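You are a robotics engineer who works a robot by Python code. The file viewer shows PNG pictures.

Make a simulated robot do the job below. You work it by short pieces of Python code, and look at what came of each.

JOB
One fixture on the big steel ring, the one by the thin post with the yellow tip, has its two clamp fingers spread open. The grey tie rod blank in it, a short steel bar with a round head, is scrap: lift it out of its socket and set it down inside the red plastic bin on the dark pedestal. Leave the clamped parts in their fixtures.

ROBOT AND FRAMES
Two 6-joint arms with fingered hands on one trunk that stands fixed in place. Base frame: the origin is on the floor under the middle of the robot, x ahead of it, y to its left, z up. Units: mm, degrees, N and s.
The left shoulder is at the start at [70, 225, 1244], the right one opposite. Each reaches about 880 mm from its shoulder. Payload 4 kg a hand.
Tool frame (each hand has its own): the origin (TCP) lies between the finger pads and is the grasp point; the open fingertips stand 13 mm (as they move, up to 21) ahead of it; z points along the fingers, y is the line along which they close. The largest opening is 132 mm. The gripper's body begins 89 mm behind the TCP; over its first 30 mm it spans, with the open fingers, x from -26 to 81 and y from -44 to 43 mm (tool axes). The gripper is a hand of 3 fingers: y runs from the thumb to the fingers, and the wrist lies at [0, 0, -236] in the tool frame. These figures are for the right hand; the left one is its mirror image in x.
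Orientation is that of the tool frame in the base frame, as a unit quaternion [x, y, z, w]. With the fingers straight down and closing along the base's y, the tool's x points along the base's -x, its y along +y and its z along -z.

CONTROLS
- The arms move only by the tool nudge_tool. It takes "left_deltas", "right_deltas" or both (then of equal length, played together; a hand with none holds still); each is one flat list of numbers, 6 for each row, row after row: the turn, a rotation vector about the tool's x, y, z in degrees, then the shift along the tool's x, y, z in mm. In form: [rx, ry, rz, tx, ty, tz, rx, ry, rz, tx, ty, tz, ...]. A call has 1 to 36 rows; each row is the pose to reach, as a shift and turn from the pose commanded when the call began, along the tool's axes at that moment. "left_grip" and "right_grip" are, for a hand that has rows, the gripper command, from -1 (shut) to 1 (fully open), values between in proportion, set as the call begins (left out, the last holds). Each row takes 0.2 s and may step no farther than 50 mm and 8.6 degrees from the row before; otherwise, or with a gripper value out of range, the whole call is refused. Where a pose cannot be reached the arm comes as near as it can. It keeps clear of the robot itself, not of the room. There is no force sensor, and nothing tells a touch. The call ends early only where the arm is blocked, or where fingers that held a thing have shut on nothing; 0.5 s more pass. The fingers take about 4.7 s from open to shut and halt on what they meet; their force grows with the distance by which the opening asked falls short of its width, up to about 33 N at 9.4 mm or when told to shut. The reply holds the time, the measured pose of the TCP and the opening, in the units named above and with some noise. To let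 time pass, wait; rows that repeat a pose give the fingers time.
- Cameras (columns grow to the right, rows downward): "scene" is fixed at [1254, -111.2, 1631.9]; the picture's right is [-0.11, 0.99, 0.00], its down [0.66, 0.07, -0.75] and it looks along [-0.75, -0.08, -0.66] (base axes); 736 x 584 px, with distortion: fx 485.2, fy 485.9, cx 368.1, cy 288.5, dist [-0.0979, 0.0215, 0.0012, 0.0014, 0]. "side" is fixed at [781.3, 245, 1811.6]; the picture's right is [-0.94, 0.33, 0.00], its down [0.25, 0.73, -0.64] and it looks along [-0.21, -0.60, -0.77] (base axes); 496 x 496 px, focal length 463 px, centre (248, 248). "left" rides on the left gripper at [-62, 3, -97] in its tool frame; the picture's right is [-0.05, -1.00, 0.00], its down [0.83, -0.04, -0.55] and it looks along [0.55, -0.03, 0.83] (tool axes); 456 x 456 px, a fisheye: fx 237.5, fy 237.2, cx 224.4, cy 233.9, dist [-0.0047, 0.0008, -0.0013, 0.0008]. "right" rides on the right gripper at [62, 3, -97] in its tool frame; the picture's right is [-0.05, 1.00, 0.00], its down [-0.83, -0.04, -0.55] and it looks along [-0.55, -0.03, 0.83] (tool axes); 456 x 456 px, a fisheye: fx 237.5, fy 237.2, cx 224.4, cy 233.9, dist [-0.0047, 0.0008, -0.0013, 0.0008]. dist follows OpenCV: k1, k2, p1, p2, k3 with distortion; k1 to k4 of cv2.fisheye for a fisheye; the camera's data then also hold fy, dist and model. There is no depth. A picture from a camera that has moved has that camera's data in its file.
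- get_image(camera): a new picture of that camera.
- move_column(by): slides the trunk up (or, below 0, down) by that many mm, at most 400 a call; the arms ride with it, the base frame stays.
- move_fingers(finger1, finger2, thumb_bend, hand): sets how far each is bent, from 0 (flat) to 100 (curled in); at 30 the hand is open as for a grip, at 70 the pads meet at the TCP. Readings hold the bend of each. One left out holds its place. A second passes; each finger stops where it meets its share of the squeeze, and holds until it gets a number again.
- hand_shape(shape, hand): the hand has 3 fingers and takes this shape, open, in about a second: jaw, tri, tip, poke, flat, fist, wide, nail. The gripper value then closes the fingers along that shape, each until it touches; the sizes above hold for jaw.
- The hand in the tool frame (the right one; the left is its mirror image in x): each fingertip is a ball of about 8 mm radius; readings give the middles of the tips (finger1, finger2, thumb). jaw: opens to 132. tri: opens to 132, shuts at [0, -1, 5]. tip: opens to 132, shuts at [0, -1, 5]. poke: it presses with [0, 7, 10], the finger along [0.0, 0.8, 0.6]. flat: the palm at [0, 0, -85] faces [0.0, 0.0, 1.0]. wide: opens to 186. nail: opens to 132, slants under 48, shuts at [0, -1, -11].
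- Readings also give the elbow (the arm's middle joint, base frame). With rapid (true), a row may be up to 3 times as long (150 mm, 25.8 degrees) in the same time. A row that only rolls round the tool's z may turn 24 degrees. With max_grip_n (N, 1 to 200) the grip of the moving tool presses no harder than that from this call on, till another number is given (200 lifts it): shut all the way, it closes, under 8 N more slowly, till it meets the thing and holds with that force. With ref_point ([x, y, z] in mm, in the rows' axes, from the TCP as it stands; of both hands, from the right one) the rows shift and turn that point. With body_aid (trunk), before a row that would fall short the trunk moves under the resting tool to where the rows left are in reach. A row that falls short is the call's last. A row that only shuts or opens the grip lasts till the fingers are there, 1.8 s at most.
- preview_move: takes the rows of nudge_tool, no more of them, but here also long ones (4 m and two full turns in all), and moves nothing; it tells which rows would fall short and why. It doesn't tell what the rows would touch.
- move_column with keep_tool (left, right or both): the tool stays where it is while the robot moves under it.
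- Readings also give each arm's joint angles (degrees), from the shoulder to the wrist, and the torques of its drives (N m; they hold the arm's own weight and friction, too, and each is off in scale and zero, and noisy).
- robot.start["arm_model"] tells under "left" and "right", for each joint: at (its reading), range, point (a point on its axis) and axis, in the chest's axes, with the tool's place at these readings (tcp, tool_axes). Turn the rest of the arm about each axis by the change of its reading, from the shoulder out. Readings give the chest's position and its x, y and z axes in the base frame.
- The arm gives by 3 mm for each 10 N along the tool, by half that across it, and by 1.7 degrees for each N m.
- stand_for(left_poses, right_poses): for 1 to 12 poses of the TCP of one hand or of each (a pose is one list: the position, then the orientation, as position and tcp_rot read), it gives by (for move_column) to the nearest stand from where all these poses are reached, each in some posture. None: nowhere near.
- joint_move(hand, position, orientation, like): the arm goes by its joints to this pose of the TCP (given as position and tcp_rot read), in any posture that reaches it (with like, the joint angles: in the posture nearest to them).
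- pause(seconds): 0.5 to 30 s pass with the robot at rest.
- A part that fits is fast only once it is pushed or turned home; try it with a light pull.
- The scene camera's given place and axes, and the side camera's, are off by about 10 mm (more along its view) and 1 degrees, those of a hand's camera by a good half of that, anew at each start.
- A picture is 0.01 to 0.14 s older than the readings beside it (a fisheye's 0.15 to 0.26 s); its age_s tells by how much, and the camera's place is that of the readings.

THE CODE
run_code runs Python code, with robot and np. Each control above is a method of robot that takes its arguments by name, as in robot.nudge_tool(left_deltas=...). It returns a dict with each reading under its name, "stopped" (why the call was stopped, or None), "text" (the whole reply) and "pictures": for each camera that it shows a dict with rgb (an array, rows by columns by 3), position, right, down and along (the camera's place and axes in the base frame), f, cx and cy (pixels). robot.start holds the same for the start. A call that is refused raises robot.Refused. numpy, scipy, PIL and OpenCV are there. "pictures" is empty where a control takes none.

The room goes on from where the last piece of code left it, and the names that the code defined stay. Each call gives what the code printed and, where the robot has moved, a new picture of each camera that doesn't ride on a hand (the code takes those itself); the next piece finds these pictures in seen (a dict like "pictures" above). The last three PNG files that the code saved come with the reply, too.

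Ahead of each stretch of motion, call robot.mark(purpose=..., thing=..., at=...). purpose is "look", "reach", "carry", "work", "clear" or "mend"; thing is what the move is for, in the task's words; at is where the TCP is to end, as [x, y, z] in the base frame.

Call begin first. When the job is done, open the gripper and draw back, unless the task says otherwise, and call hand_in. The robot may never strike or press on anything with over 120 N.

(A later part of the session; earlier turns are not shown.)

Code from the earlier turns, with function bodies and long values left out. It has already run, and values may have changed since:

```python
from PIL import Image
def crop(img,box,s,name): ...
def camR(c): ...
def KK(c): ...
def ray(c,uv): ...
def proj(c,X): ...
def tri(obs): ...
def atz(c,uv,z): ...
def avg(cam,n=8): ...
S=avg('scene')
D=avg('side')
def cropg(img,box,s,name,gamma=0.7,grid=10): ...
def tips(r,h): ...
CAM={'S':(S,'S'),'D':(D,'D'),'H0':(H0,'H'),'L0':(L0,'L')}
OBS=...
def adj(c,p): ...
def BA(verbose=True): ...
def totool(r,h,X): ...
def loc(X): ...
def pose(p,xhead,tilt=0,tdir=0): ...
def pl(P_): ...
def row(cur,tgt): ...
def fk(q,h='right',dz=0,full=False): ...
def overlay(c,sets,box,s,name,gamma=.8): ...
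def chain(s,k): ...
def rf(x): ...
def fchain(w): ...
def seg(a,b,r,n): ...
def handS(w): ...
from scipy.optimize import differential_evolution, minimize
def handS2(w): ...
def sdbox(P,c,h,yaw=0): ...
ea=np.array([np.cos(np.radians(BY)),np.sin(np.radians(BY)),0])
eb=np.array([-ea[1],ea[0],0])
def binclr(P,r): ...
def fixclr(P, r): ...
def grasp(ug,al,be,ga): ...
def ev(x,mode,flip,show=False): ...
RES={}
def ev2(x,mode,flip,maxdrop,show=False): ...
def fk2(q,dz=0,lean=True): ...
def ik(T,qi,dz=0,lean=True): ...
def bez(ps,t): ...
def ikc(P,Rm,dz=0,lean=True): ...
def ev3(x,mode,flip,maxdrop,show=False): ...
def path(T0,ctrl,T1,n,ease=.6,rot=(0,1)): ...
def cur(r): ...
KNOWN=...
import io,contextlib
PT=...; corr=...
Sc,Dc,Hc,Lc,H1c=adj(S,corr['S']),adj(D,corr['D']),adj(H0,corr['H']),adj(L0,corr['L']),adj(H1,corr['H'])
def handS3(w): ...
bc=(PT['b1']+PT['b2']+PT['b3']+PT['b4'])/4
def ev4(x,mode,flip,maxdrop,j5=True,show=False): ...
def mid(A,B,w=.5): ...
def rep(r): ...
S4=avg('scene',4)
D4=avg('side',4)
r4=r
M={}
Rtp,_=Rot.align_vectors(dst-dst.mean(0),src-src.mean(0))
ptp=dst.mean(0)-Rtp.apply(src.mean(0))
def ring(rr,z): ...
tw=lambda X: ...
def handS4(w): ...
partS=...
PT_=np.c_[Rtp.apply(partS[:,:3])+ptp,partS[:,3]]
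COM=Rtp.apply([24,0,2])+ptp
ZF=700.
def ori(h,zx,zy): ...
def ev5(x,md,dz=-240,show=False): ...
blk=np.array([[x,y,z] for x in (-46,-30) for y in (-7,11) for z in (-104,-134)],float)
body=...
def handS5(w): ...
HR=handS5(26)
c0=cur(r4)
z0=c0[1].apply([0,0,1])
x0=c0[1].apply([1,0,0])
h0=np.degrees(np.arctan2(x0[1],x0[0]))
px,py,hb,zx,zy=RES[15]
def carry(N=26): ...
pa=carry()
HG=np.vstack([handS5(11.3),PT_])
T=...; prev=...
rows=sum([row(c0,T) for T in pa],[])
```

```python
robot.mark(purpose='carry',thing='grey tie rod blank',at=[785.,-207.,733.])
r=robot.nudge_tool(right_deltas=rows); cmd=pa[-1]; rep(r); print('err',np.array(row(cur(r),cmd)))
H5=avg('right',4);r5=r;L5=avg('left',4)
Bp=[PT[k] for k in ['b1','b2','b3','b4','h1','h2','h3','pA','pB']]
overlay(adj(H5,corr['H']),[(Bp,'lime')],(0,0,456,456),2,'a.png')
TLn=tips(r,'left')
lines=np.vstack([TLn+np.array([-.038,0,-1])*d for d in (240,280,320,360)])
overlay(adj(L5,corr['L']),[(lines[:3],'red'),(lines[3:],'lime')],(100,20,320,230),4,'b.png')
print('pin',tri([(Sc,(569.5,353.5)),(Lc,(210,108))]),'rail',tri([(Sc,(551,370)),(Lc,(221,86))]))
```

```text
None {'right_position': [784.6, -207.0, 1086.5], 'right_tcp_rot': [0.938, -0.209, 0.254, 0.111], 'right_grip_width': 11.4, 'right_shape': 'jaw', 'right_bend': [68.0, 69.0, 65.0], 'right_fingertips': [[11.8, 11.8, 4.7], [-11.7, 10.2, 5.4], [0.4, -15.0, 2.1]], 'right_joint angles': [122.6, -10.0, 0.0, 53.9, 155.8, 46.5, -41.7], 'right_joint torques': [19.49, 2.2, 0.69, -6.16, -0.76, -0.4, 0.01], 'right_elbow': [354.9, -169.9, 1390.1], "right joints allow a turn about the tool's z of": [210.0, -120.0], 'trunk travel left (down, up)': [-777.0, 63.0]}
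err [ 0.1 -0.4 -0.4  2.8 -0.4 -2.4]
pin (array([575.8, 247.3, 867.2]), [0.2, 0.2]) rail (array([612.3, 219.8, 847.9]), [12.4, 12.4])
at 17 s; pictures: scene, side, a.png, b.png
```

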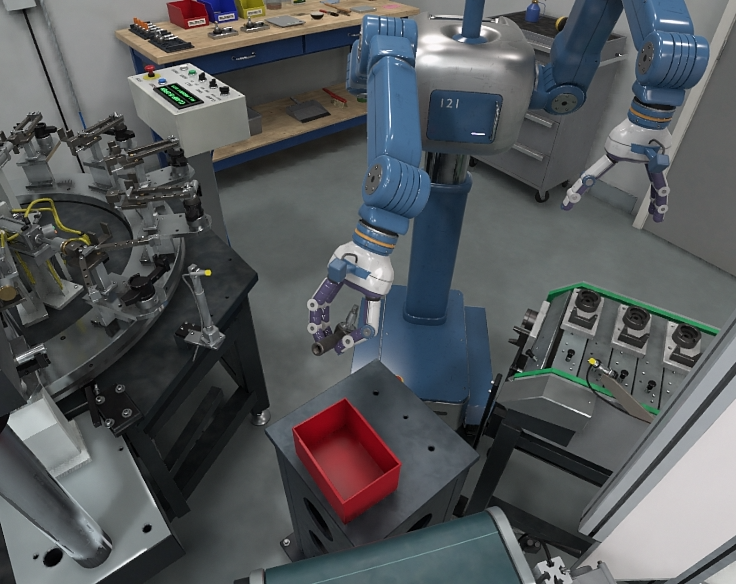

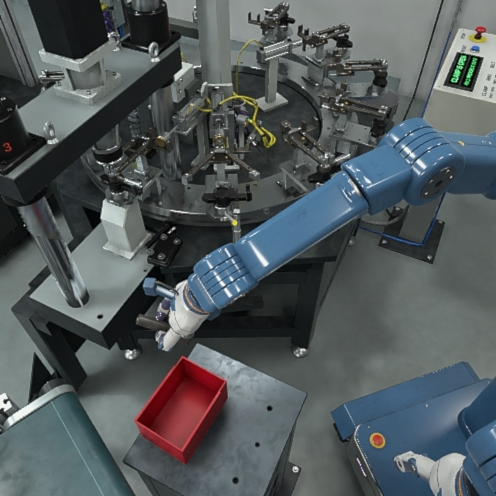

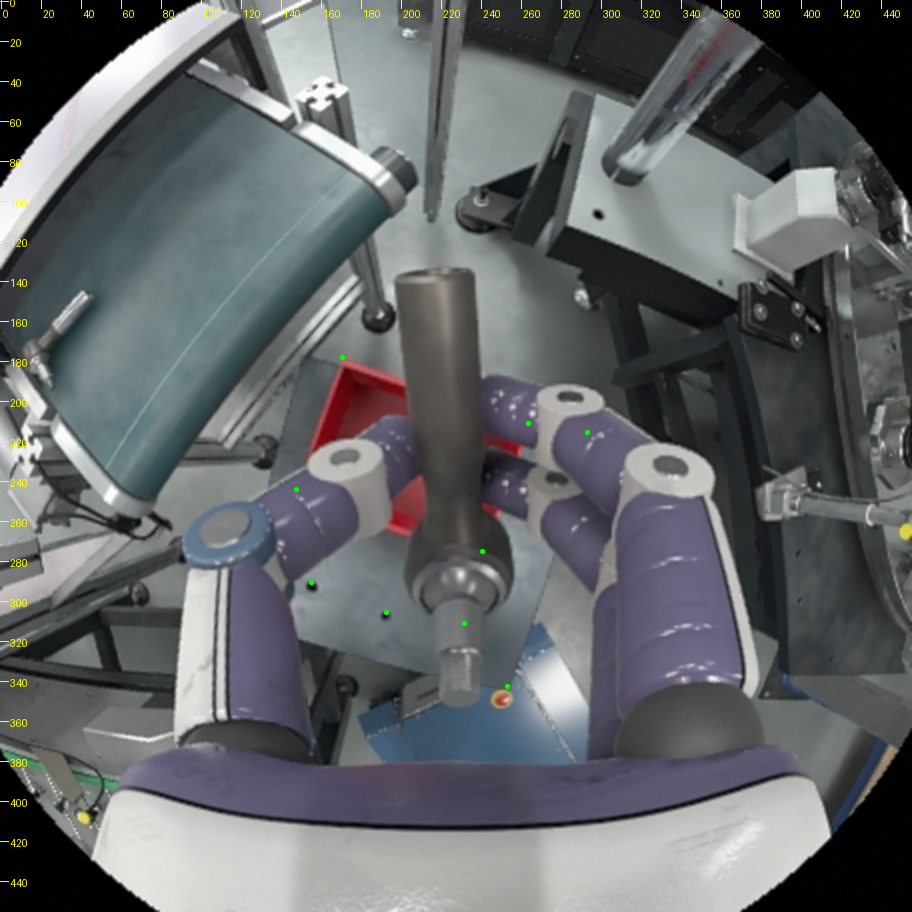

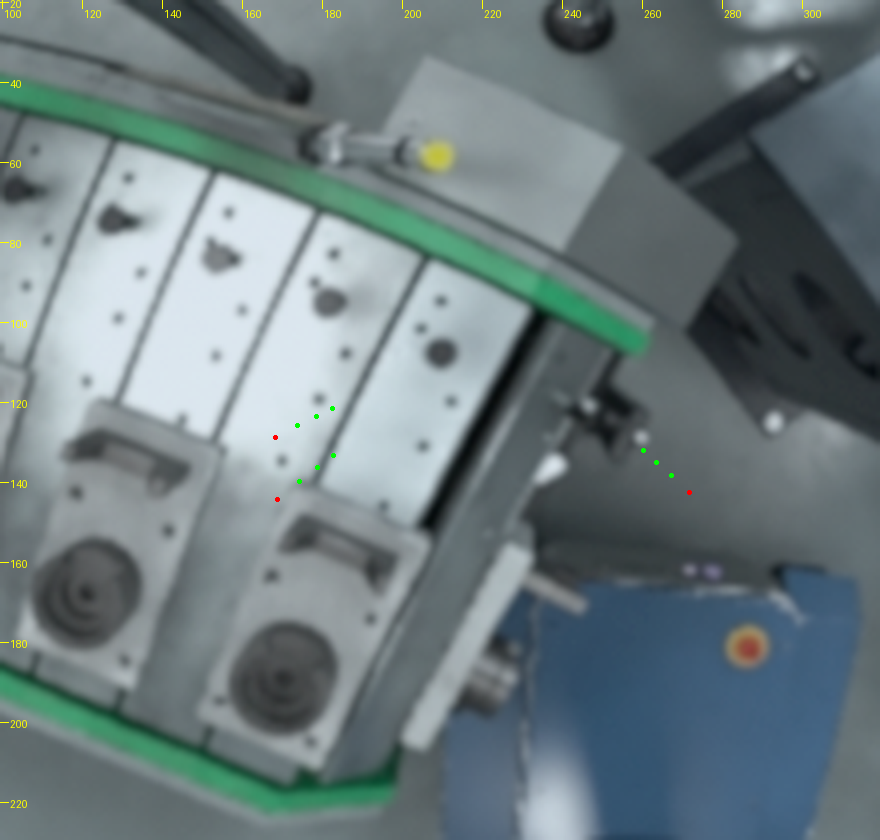

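```python
r=robot.move_column(by=-240); rep(r); print(r['left_position'],r['chest position'],r['chest axes'])
r6=r;H6=avg('right',4);S6=avg('scene',4);D6=avg('side',4)
print(ikc(cur(r)[0],cur(r)[1].as_matrix(),-240))
overlay(adj(H6,corr['H']),[(Bp,'lime')],(0,0,456,456),2,'a.png')
T=cur(r); key=np.vstack([tips(r,'right'),T[1].apply(np.array([M['stud'],M['end']]))+T[0]])
overlay(adj(S6,corr['S']),[(key,'lime')],(270,330,430,530),5,'b.png')
overlay(adj(D6,corr['D']),[(key,'lime')],(120,330,270,480),6,'c.png')
```

```text
None {'right_position': [784.3, -207.3, 847.0], 'right_tcp_rot': [0.939, -0.207, 0.251, 0.116], 'right_grip_width': 11.3, 'right_shape': 'jaw', 'right_bend': [68.0, 69.0, 65.0], 'right_fingertips': [[11.8, 11.8, 4.7], [-11.7, 10.2, 5.4], [0.4, -15.0, 2.1]], 'right_joint angles': [121.2, -9.9, 0.0, 51.2, 155.8, 48.3, -42.4], 'right_joint torques': [18.54, 1.8, 0.75, -6.42, -0.8, -0.31, -0.07], 'right_elbow': [357.1, -171.4, 1140.4], 'trunk travel left (down, up)': [-537.0, 303.0]}
[546.4, 224.6, 965.1] [19.0, 0.3, 1003.1] [[0.9998, 0.0, -0.0194], [0.0, 1.0, 0.0001], [0.0194, -0.0001, 0.9998]]
(array([119.7,  -9.7,   0. ,  48.4, 155.8,  49.5, -43.1]), np.float64(608.5155612838136))
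at 21 s; pictures: scene, side, a.png, b.png, c.png
```

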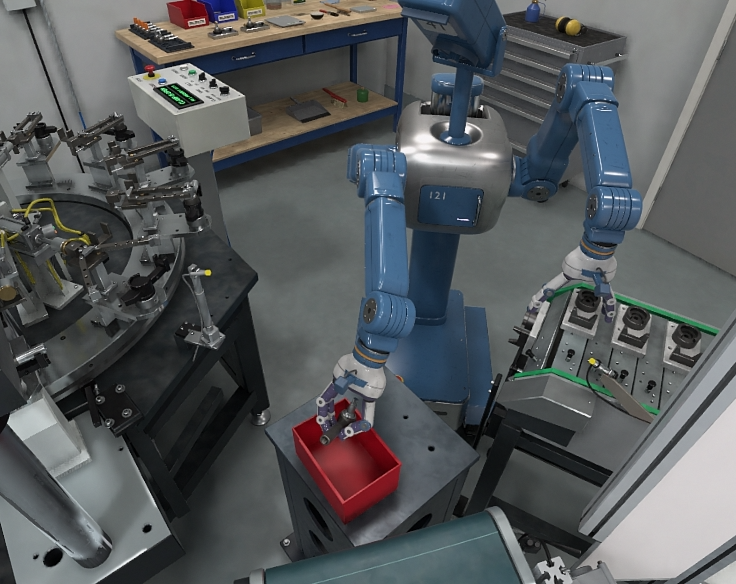

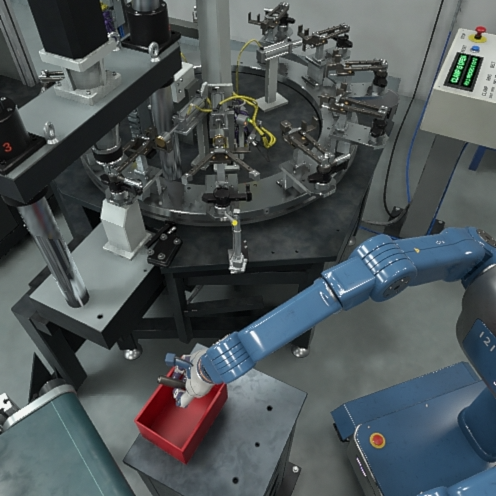

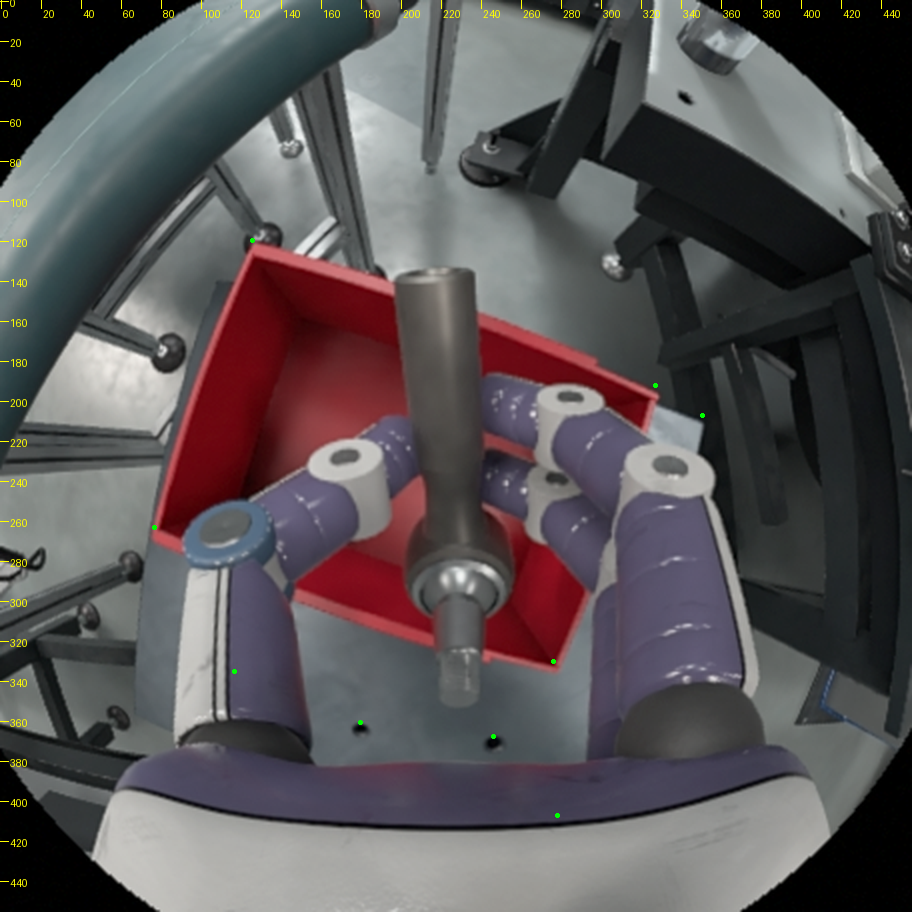

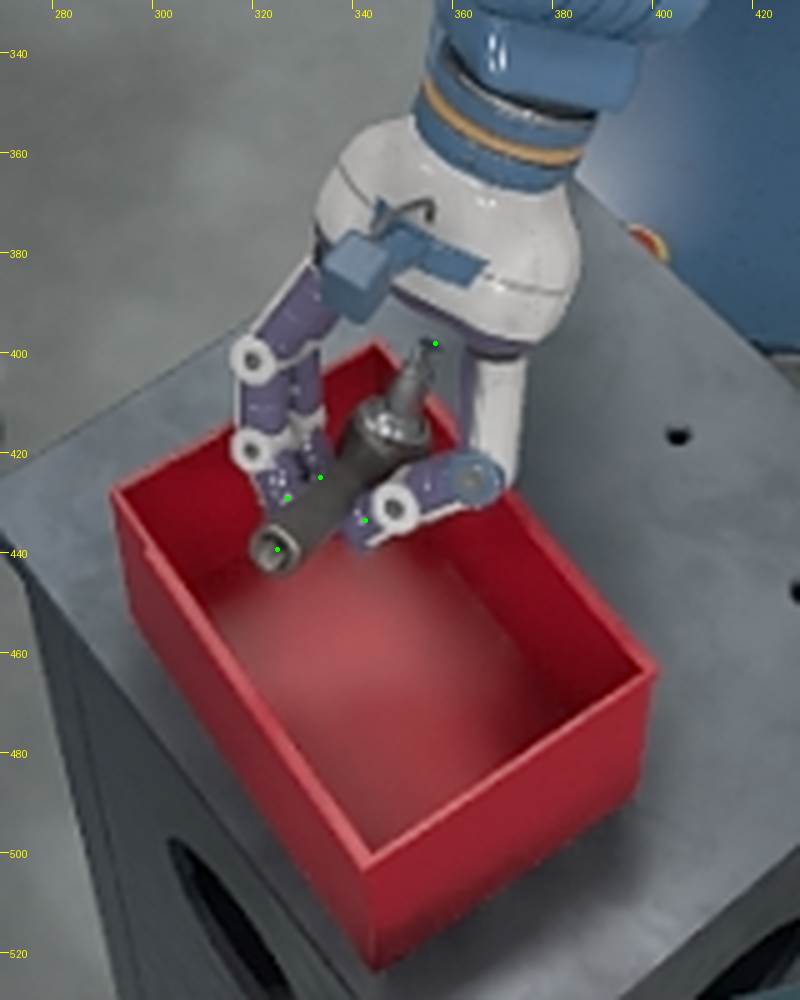

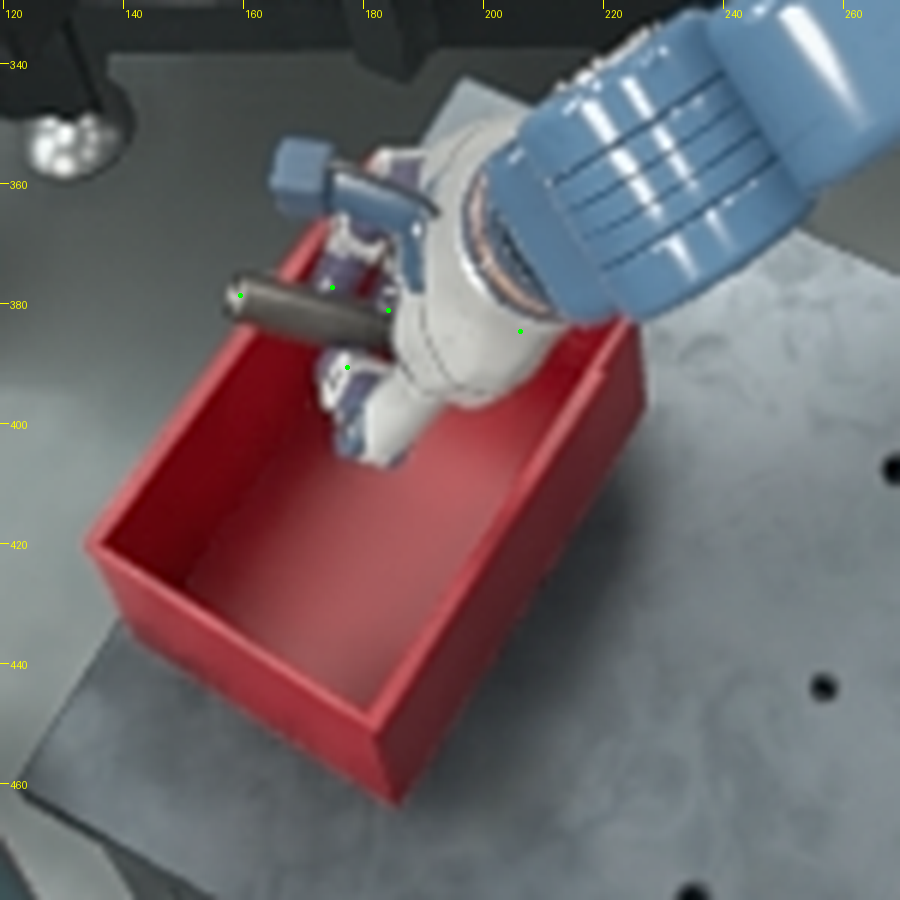

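```python
ims=[cropg(H6['rgb'],b,8,'t.png',gamma=.6) for b in [(105,105,165,165),(285,170,345,230),(60,230,120,290),(235,290,295,350)]]
im=Image.new('RGB',(960,960))
for i,a in enumerate(ims): im.paste(a,(480*(i%2),480*(i//2)))
im.save('a.png')
g_=H6['rgb'][...,0].astype(float); e=np.clip((g_-60)*3,0,255).astype(np.uint8)
cropg(np.dstack([e,np.clip(H6['rgb'][...,1]*3.,0,255).astype(np.uint8),e]),(60,105,350,385),4,'b.png',gamma=1)
cropg(H5['rgb'],(130,160,290,370),5,'c.png')
```

```text
at 21 s; pictures: a.png, b.png, c.png
```

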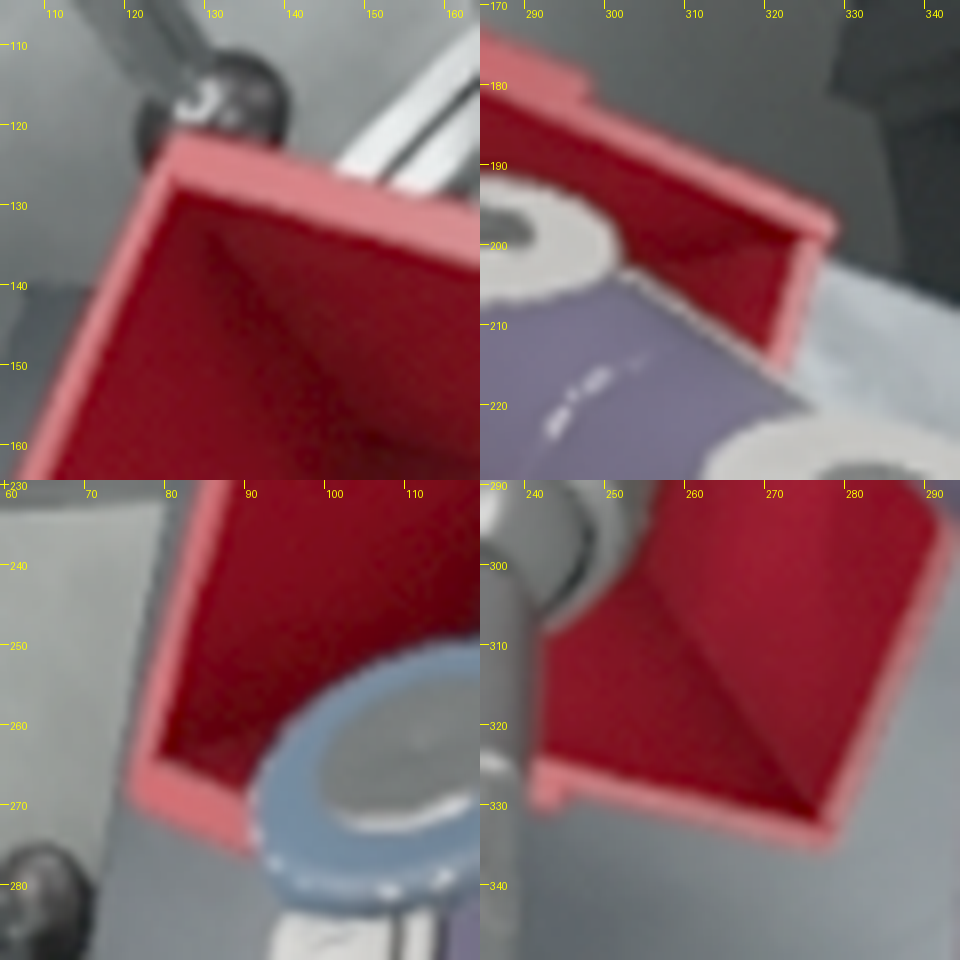

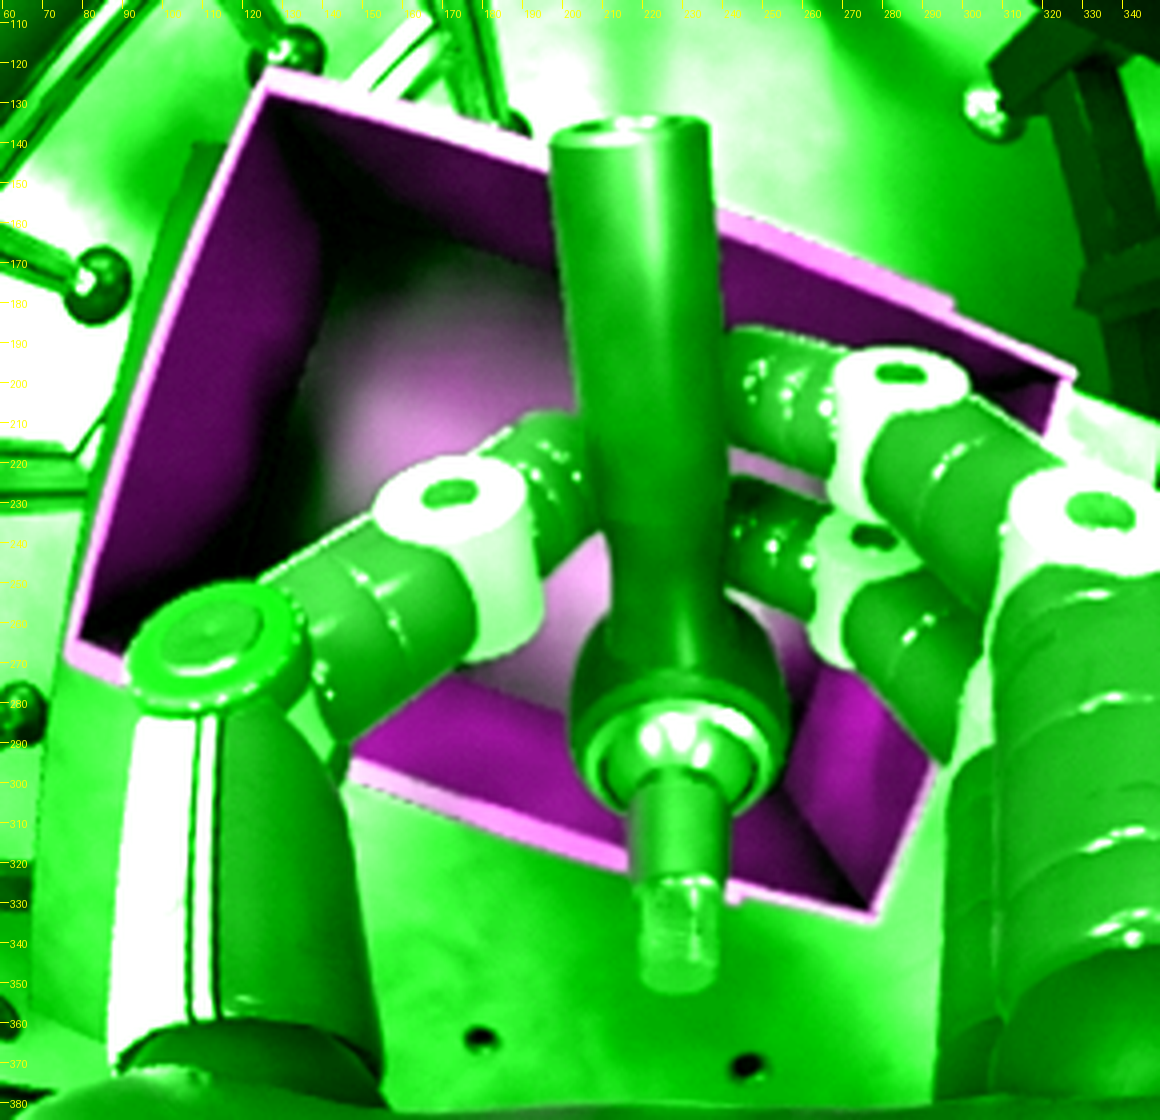

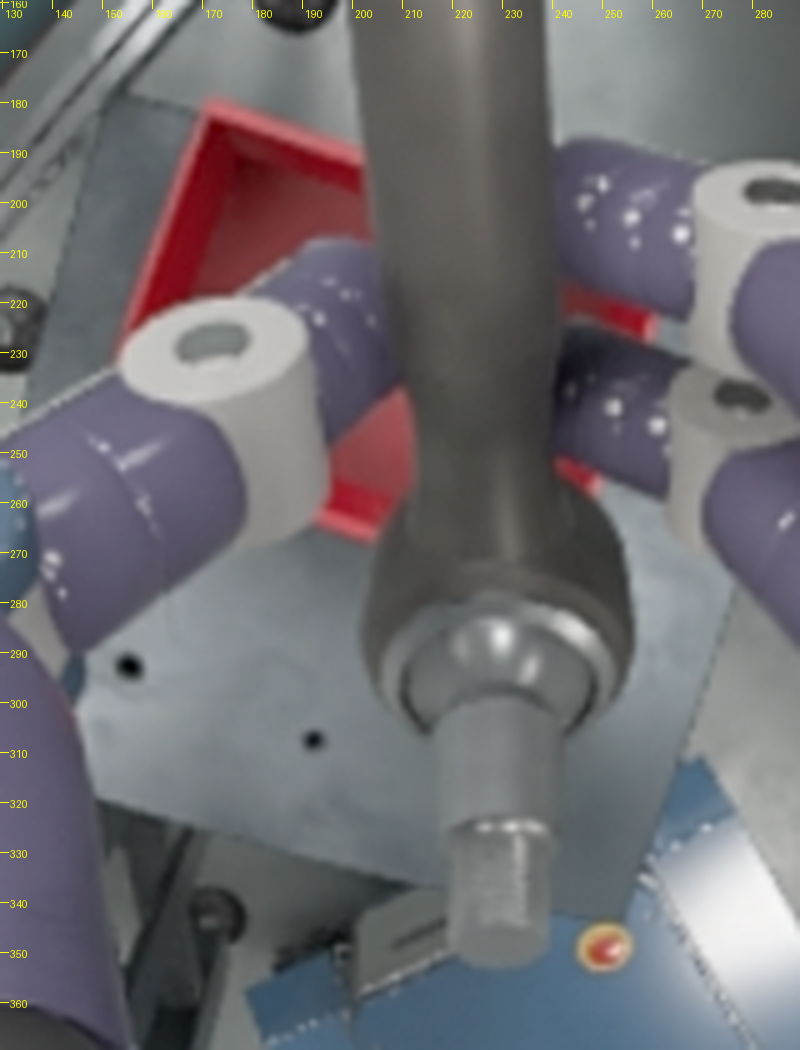

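```python
CAM['H5']=(H5,'H');CAM['H6']=(H6,'H')
for k,uv in {'h3':(155.3,292.8),'h2':(192.3,307.5),'pA':(253.3,343.7),'estop':(250.8,349),'b3':(171.2,179.5)}.items(): OBS[k]['H5']=uv
for k,uv in {'h2':(179.7,364.3),'h1':(246.3,370.7),'b3':(126,121.5),'b2':(328.5,197.3),'b4':(76,269),'b1':(277.8,335)}.items(): OBS[k]['H6']=uv
OBS['phole']={'S':(147,529),'D':(99.5,316),'H5':(299,107),'H6':(342.3,48.5)}
T6=tips(r6,'right')
KNOWN+=[('S',T6[0],(326.3,428.7),1),('S',T6[2],(342.5,434.5),1)]
buf=io.StringIO()
with contextlib.redirect_stdout(buf): corr,PT=BA()
print('\n'.join(l for l in buf.getvalue().split('\n') if 'H5' in l or 'H6' in l or l[:1] in 'K{' or l[:2] in('b4','pB','pC')))
Sc,Dc,H6c=adj(S,corr['S']),adj(D,corr['D']),adj(H6,corr['H'])
zr=np.mean([PT[k][2] for k in ['b1','b2','b3','b4']])
inn=np.array([atz(H6c,uv,zr) for uv in [(276.7,332.3),(324.6,199.3),(126.5,127.8),(79,263.7)]])
print(zr,inn,'\n',np.c_[(inn-bc)@ea,(inn-bc)@eb])
for nm,o in {'end':[(Sc,(324.3,439.6)),(Dc,(158.8,379)),(H6c,(217.2,136.5))],'stud':[(Sc,(355.3,398.3)),(H6c,(229,348.3))]}.items():
    X,e=tri(o);print(nm,totool(r6,'right',X),M[nm],e)
# floor edge on the two long walls
for uv,side in [((180,166.5),1),((195,171),1),((175,276.5),0),((197,284),0)]:
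    bw=((inn[[1,2]] if side else inn[[0,3]])-bc)@eb; o,d=ray(H6c,uv); X=o+d*(bw.mean()-(o-bc)@eb)/(d@eb); print('floor',X)
```

```text
h1 [ 590.6 -147.6  698.2] {'S': (0.3, -0.1), 'D': (-0.1, 0.2), 'L0': (0.0, -0.1), 'H6': (0.2, -0.0)}
h2 [646.9 -76.6 698.9] {'S': (0.4, -0.2), 'D': (0.0, 0.1), 'L0': (0.3, -0.0), 'H5': (0.0, 0.1), 'H6': (0.1, -0.3)}
h3 [717.4 -20.2 698. ] {'S': (0.1, -0.2), 'D': (0.0, 0.0), 'L0': (-0.1, -0.1), 'H5': (0.1, -0.2)}
pA [ 488.7 -153.1  698.2] {'S': (-0.0, 0.2), 'D': (-0.4, -0.0), 'L0': (-0.3, -0.0), 'H5': (0.3, 0.5)}
pB [ 712.4 -378.1  696.9] {'S': (-0.2, -0.2), 'D': (-0.1, 0.4)}
pC [723.6  81.4 694.9] {'S': (0.1, 0.1), 'L0': (0.1, 0.1)}
b1 [ 679.2 -204.8  796.8] {'S': (0.5, -0.1), 'D': (0.2, -0.4), 'L0': (0.6, 0.7), 'H6': (-0.3, -0.3)}
b2 [ 759.8 -297.7  796.8] {'S': (-0.4, -0.9), 'D': (0.3, 0.4), 'L0': (-0.4, -0.0), 'H6': (-0.1, -0.3)}
b3 [ 894.7 -181.1  797.7] {'S': (-0.5, -0.1), 'D': (-0.5, -0.3), 'H5': (-0.2, -0.1), 'H6': (-0.1, 0.4)}
b4 [810.6 -85.3 796.8] {'S': (0.8, -0.7), 'D': (0.1, -0.2), 'L0': (-0.3, 0.2), 'H6': (0.1, -0.6)}
b4b [812.4 -87.4 700. ] {'S': (-0.2, -0.2), 'D': (0.1, -0.2), 'L0': (-0.5, -0.5)}
estop [221.7 -92.9 264.7] {'D': (-0.2, 0.2), 'L0': (0.4, -0.1), 'H0': (0.4, -0.6), 'H5': (0.0, 0.0)}
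phole [ 949.3 -546.6  694.1] {'S': (-0.3, -0.4), 'D': (0.4, 0.2), 'H5': (-0.2, -0.7), 'H6': (-0.3, 0.2)}
K S [-0.6  0.2]
K S [-0.4  0.5]
K S [ 0.3 -0.3]
K D [-0.  -0.1]
K D [-0.1 -0.5]
K D [ 0.6 -0.5]
K S [0.4 1.3]
K S [0.1 1. ]
K S [0.8 0.3]
K D [ 0.9 -0.3]
K H0 [0.7 2.9]
K H0 [-0.3  4.1]
K H0 [1.2 3.8]
K L0 [-0.7 -0.4]
K L0 [ 0.7 -0.4]
K L0 [1.1 0.9]
K S [0.8 0.3]
K S [-0.3  0.5]
K H1 [-0.8 -0.1]
K H1 [0.8 1.3]
K H1 [1.7 2. ]
K S [0.3 1.4]
K S [-0.3  0.1]
{'S': [-1.17, 1.12, -0.64, -7.6, 3.39, 12.86], 'D': [0.72, -0.31, -0.36, 4.79, 4.95, 0.09], 'H': [0.02, -0.45, -0.27, 0.31, 2.57, -11.05], 'L': [-0.3, 0.12, -0.57, 5.25, 2.69, 5.52]}

797.0259340870292 [[ 681.9 -205.2  797. ]
 [ 759.9 -293.3  797. ]
 [ 889.7 -179.4  797. ]
 [ 812.5  -90.4  797. ]] 
 [[-88.2  61.4]
 [-88.  -56.2]
 [ 84.7 -56.6]
 [ 85.7  61.2]]
end [45.6 -1.2  0.8] [45.9 -1.8  1.3] [0.4, 0.9, 0.7]
stud [-39.    0.9 -52.3] [-41.2  -0.9 -51.2] [0.2, 0.2]
floor [ 860.8 -204.5  709.4]
floor [ 847.  -216.7  712.2]
floor [ 755.4 -140.5  717.2]
floor [ 736.1 -157.5  716.7]
at 21 s; pictures: none, as the robot has not moved
```

```python
for c,uv in [(Sc,(322.2,439)),(Sc,(345,424)),(Dc,(186.3,376.2)),(Dc,(215.5,390.5))]:
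    o,d=ray(c,uv); X=o+d*(-88.1-(o-bc)@ea)/(d@ea); print(X,(X-bc)@eb)
def rect(z,n=9):
    return np.vstack([np.c_[np.linspace(inn[i,:2],inn[(i+1)%4,:2],n),np.full(n,z)] for i in range(4)])
def boost(c):
    d=dict(c); a=c['rgb'].astype(float); d['rgb']=np.clip(np.dstack([(a[...,0]-60)*2.5,a[...,1]*4,a[...,2]*2]),0,255).astype(np.uint8); return d
sets=[(rect(701),'cyan'),(rect(713),'blue')]
overlay(boost(Sc),sets,(285,390,410,515),8,'a.png',1)
overlay(boost(Dc),sets,(130,350,235,460),9,'b.png',1)
overlay(boost(H6c),sets,(100,140,290,320),6,'c.png',1)
```

```text
[ 721.2 -249.7  696.5] 1.995274972146351
[ 682.7 -206.   701.8] 60.30394530758635
[ 761.6 -295.4  691. ] -58.97552027827602
[ 702.2 -228.   706.4] 30.86355832290959
at 21 s; pictures: a.png, b.png, c.png
```

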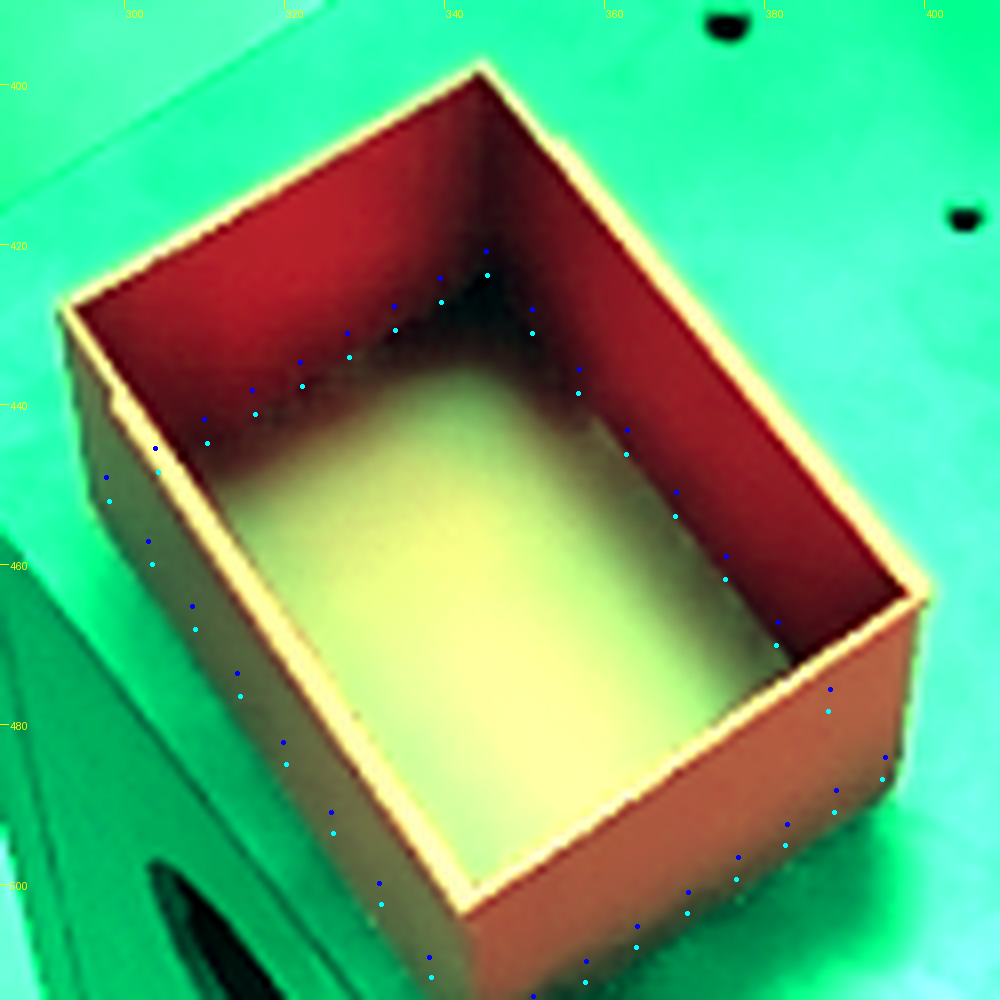

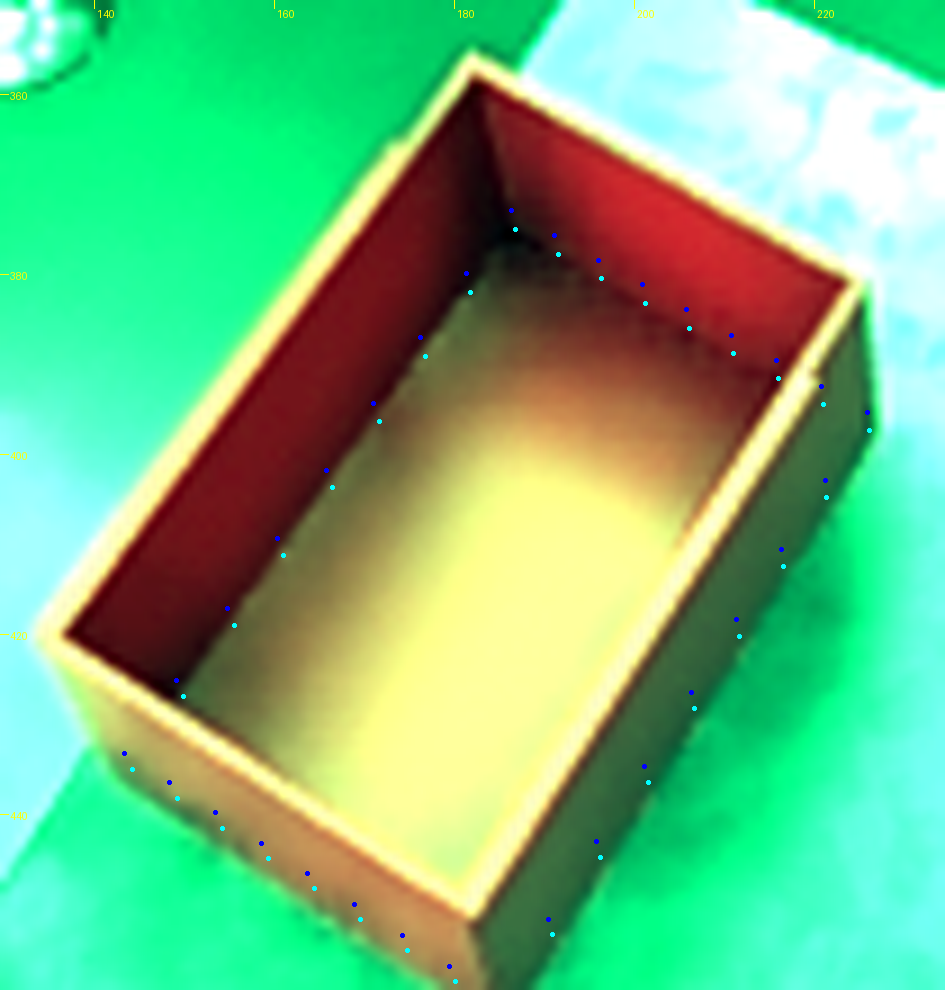

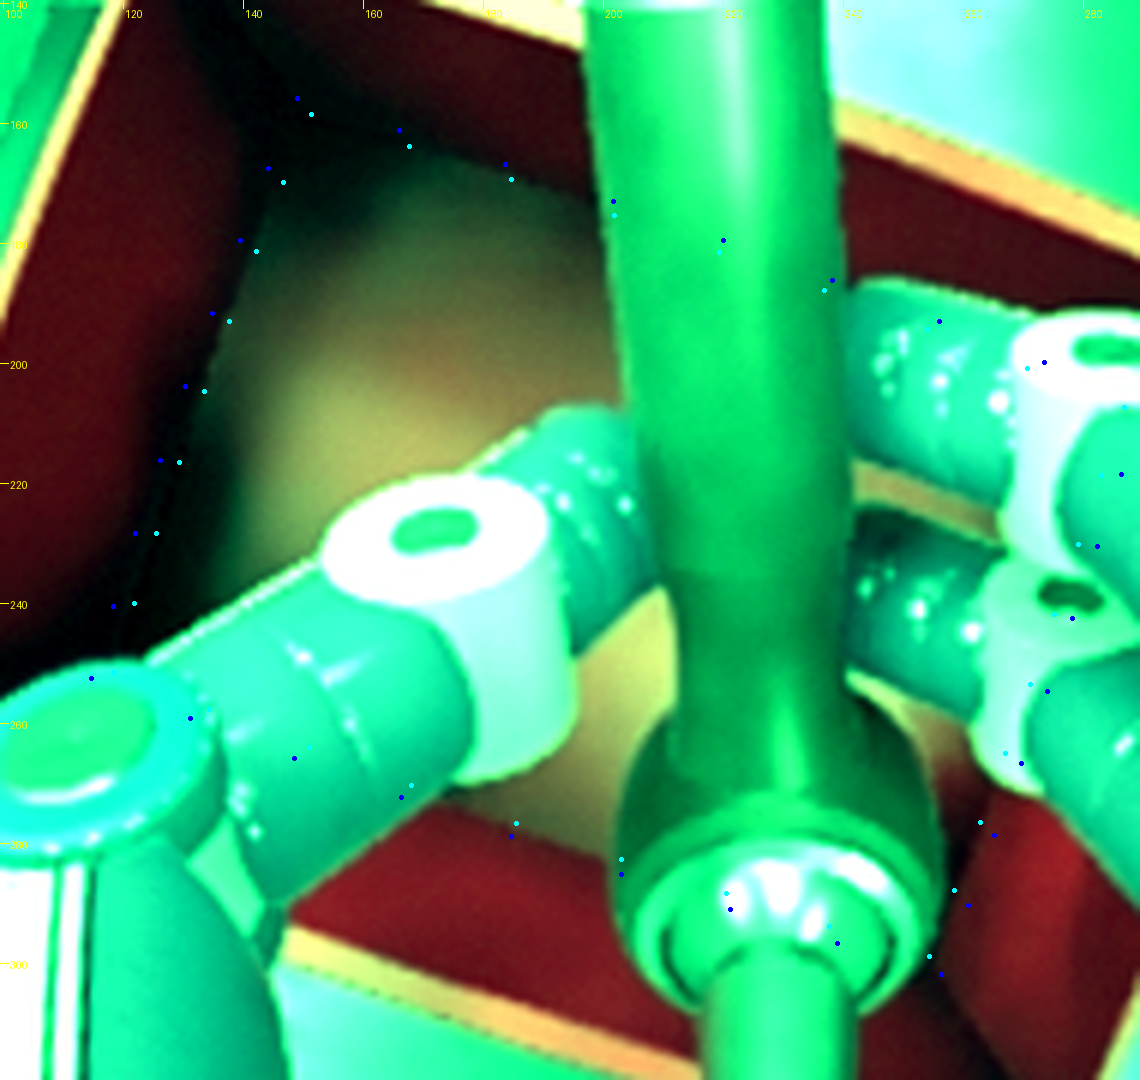

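```python
bc=inn.mean(0); ZF=702.3
def binclr(P,r):
    d=P-bc; a=86.5-np.abs(d@ea); b=58.9-np.abs(d@eb); m=np.minimum(a,b); h=P[:,2]-797.5
    return np.where(h>0,np.hypot(np.maximum(m,0),h),np.maximum(m,h))-r
s=differential_evolution(ev5,[(760,820),(-240,-170),(300,370),(.2,.6),(-.4,0)],args=(14.4,),popsize=10,maxiter=100,seed=1,polish=False); ev5(s.x,14.4,show=True)
px,py,hb,zx,zy=s.x; zy-=.005
RB=ori(hb,zx,zy); pB=np.array([px,py,ZF-((PT_[:,:3]@RB.as_matrix().T)[:,2]-PT_[:,3]).min()]); TB=(pB,RB)
c0=cur(r6); pa=path(c0,[pB+[0,0,70]],TB,11,ease=.85,rot=(0,.9))
for T in pa:
    W=T[1].apply(HG[:,:3])+T[0]
    print(T[0],round(binclr(W,HG[:,3]).min(),1),ikc(T[0],T[1].as_matrix(),-240)[0],round(ikc(T[0],T[1].as_matrix(),-240,False)[1]))
rows=sum([row(c0,T) for T in pa],[])
print(robot.preview_move(right_deltas=rows)['text'])
```

```text
[ 780.6 -208.1  734.8] 336.9 0.38 -0.211 clr [ 8.6  8.6 15.2] [ -14.  -34. -102.] drop 14.3 631 [109.   -6.8   0.   46.3 160.8  41.9 -47.9]
[ 784.  -207.4  843.3] 25.8 [119.5  -9.7   0.   48.6 155.8  49.1 -43. ] 626
[ 783.4 -207.5  835.7] 21.4 [119.   -9.6   0.   49.  155.9  48.3 -43. ] 626
[ 782.7 -207.6  825.1] 17.7 [118.3  -9.3   0.   49.3 156.2  47.3 -43.2] 625
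[ 782.1 -207.8  812.3] 15.7 [117.3  -9.    0.   49.4 156.9  46.3 -43.8] 625
[ 781.5 -207.9  798.2] 15.2 [116.   -8.5   0.   49.2 157.9  45.4 -44.7] 626
[ 781.1 -208.   783.7] 8.8 [114.5  -8.    0.   48.7 159.   44.6 -45.9] 626
[ 780.8 -208.   769.7] 7.9 [113.   -7.5   0.   48.1 159.9  43.9 -47. ] 628
[ 780.7 -208.1  756.9] 8.2 [111.6  -7.2   0.   47.4 160.6  43.2 -47.7] 629
[ 780.6 -208.1  746.3] 8.5 [110.3  -7.    0.   46.7 160.9  42.7 -48. ] 630
[ 780.6 -208.1  738.6] 8.5 [109.4  -7.    0.   46.4 160.5  42.2 -47.7] 631
[ 780.6 -208.1  734.9] 8.4 [109.   -7.    0.   46.2 160.4  42.  -47.5] 631
every row is in reach
right fingertips at the last pose, as now bent (base frame): [[790.0, -223.0, 737.0], [770.0, -213.0, 727.0], [790.0, -194.0, 733.0]]
at 21 s; pictures: scene, side
```

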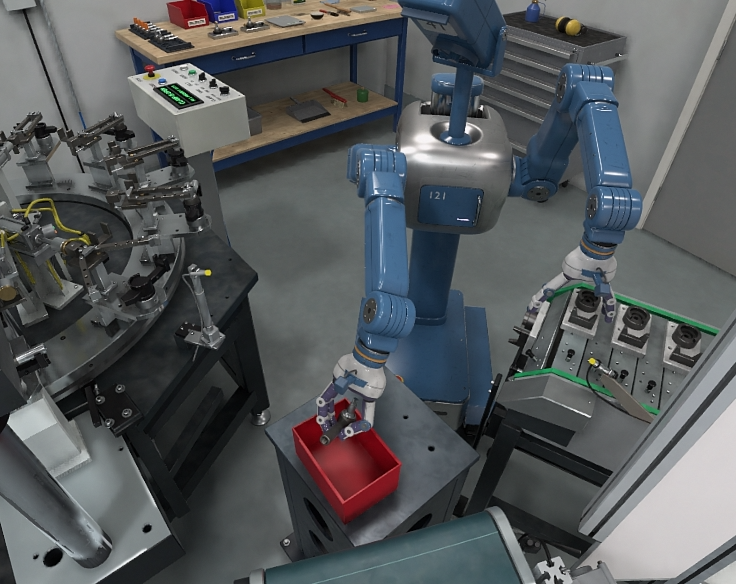

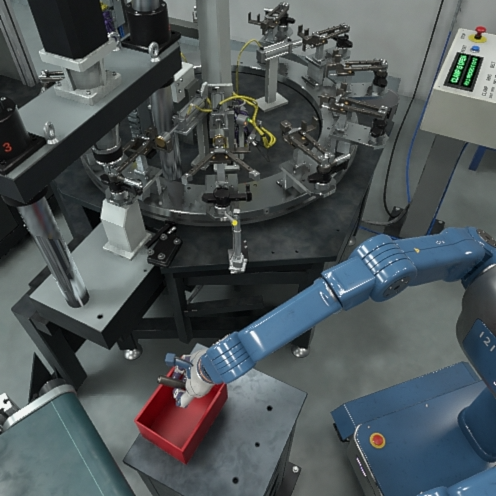

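```python
robot.mark(purpose='carry',thing='grey tie rod blank',at=[float(v) for v in pB])
r=robot.nudge_tool(right_deltas=rows); cmd=TB; rep(r); print('err',np.array(row(cur(r),cmd)))
r7=r;H7=avg('right',4);S7=avg('scene',4);D7=avg('side',4)
overlay(adj(H7,corr['H']),[(inn,'lime'),(rect(702),'cyan')],(0,0,456,456),2,'a.png')
overlay(adj(S7,corr['S']),[(inn,'lime')],(270,330,430,530),5,'b.png')
overlay(adj(D7,corr['D']),[(inn,'lime')],(120,330,270,480),6,'c.png')
```

```text
None {'right_position': [781.4, -207.2, 736.2], 'right_tcp_rot': [0.955, -0.193, 0.214, 0.067], 'right_grip_width': 11.3, 'right_shape': 'jaw', 'right_bend': [68.0, 69.0, 65.0], 'right_fingertips': [[11.8, 11.8, 4.7], [-11.7, 10.2, 5.4], [0.4, -15.0, 2.1]], 'right_joint angles': [110.3, -7.1, 0.0, 48.6, 160.6, 40.8, -47.4], 'right_joint torques': [19.16, 0.29, 0.8, -6.21, -0.46, -0.3, 0.0], 'right_elbow': [381.8, -186.7, 1087.3], "right joints allow a turn about the tool's z of": [220.0, -120.0], 'trunk travel left (down, up)': [-537.0, 303.0]}
err [-0.4 -0.   0.1 -1.   1.1  1. ]
at 24 s; pictures: scene, side, a.png, b.png, c.png
```

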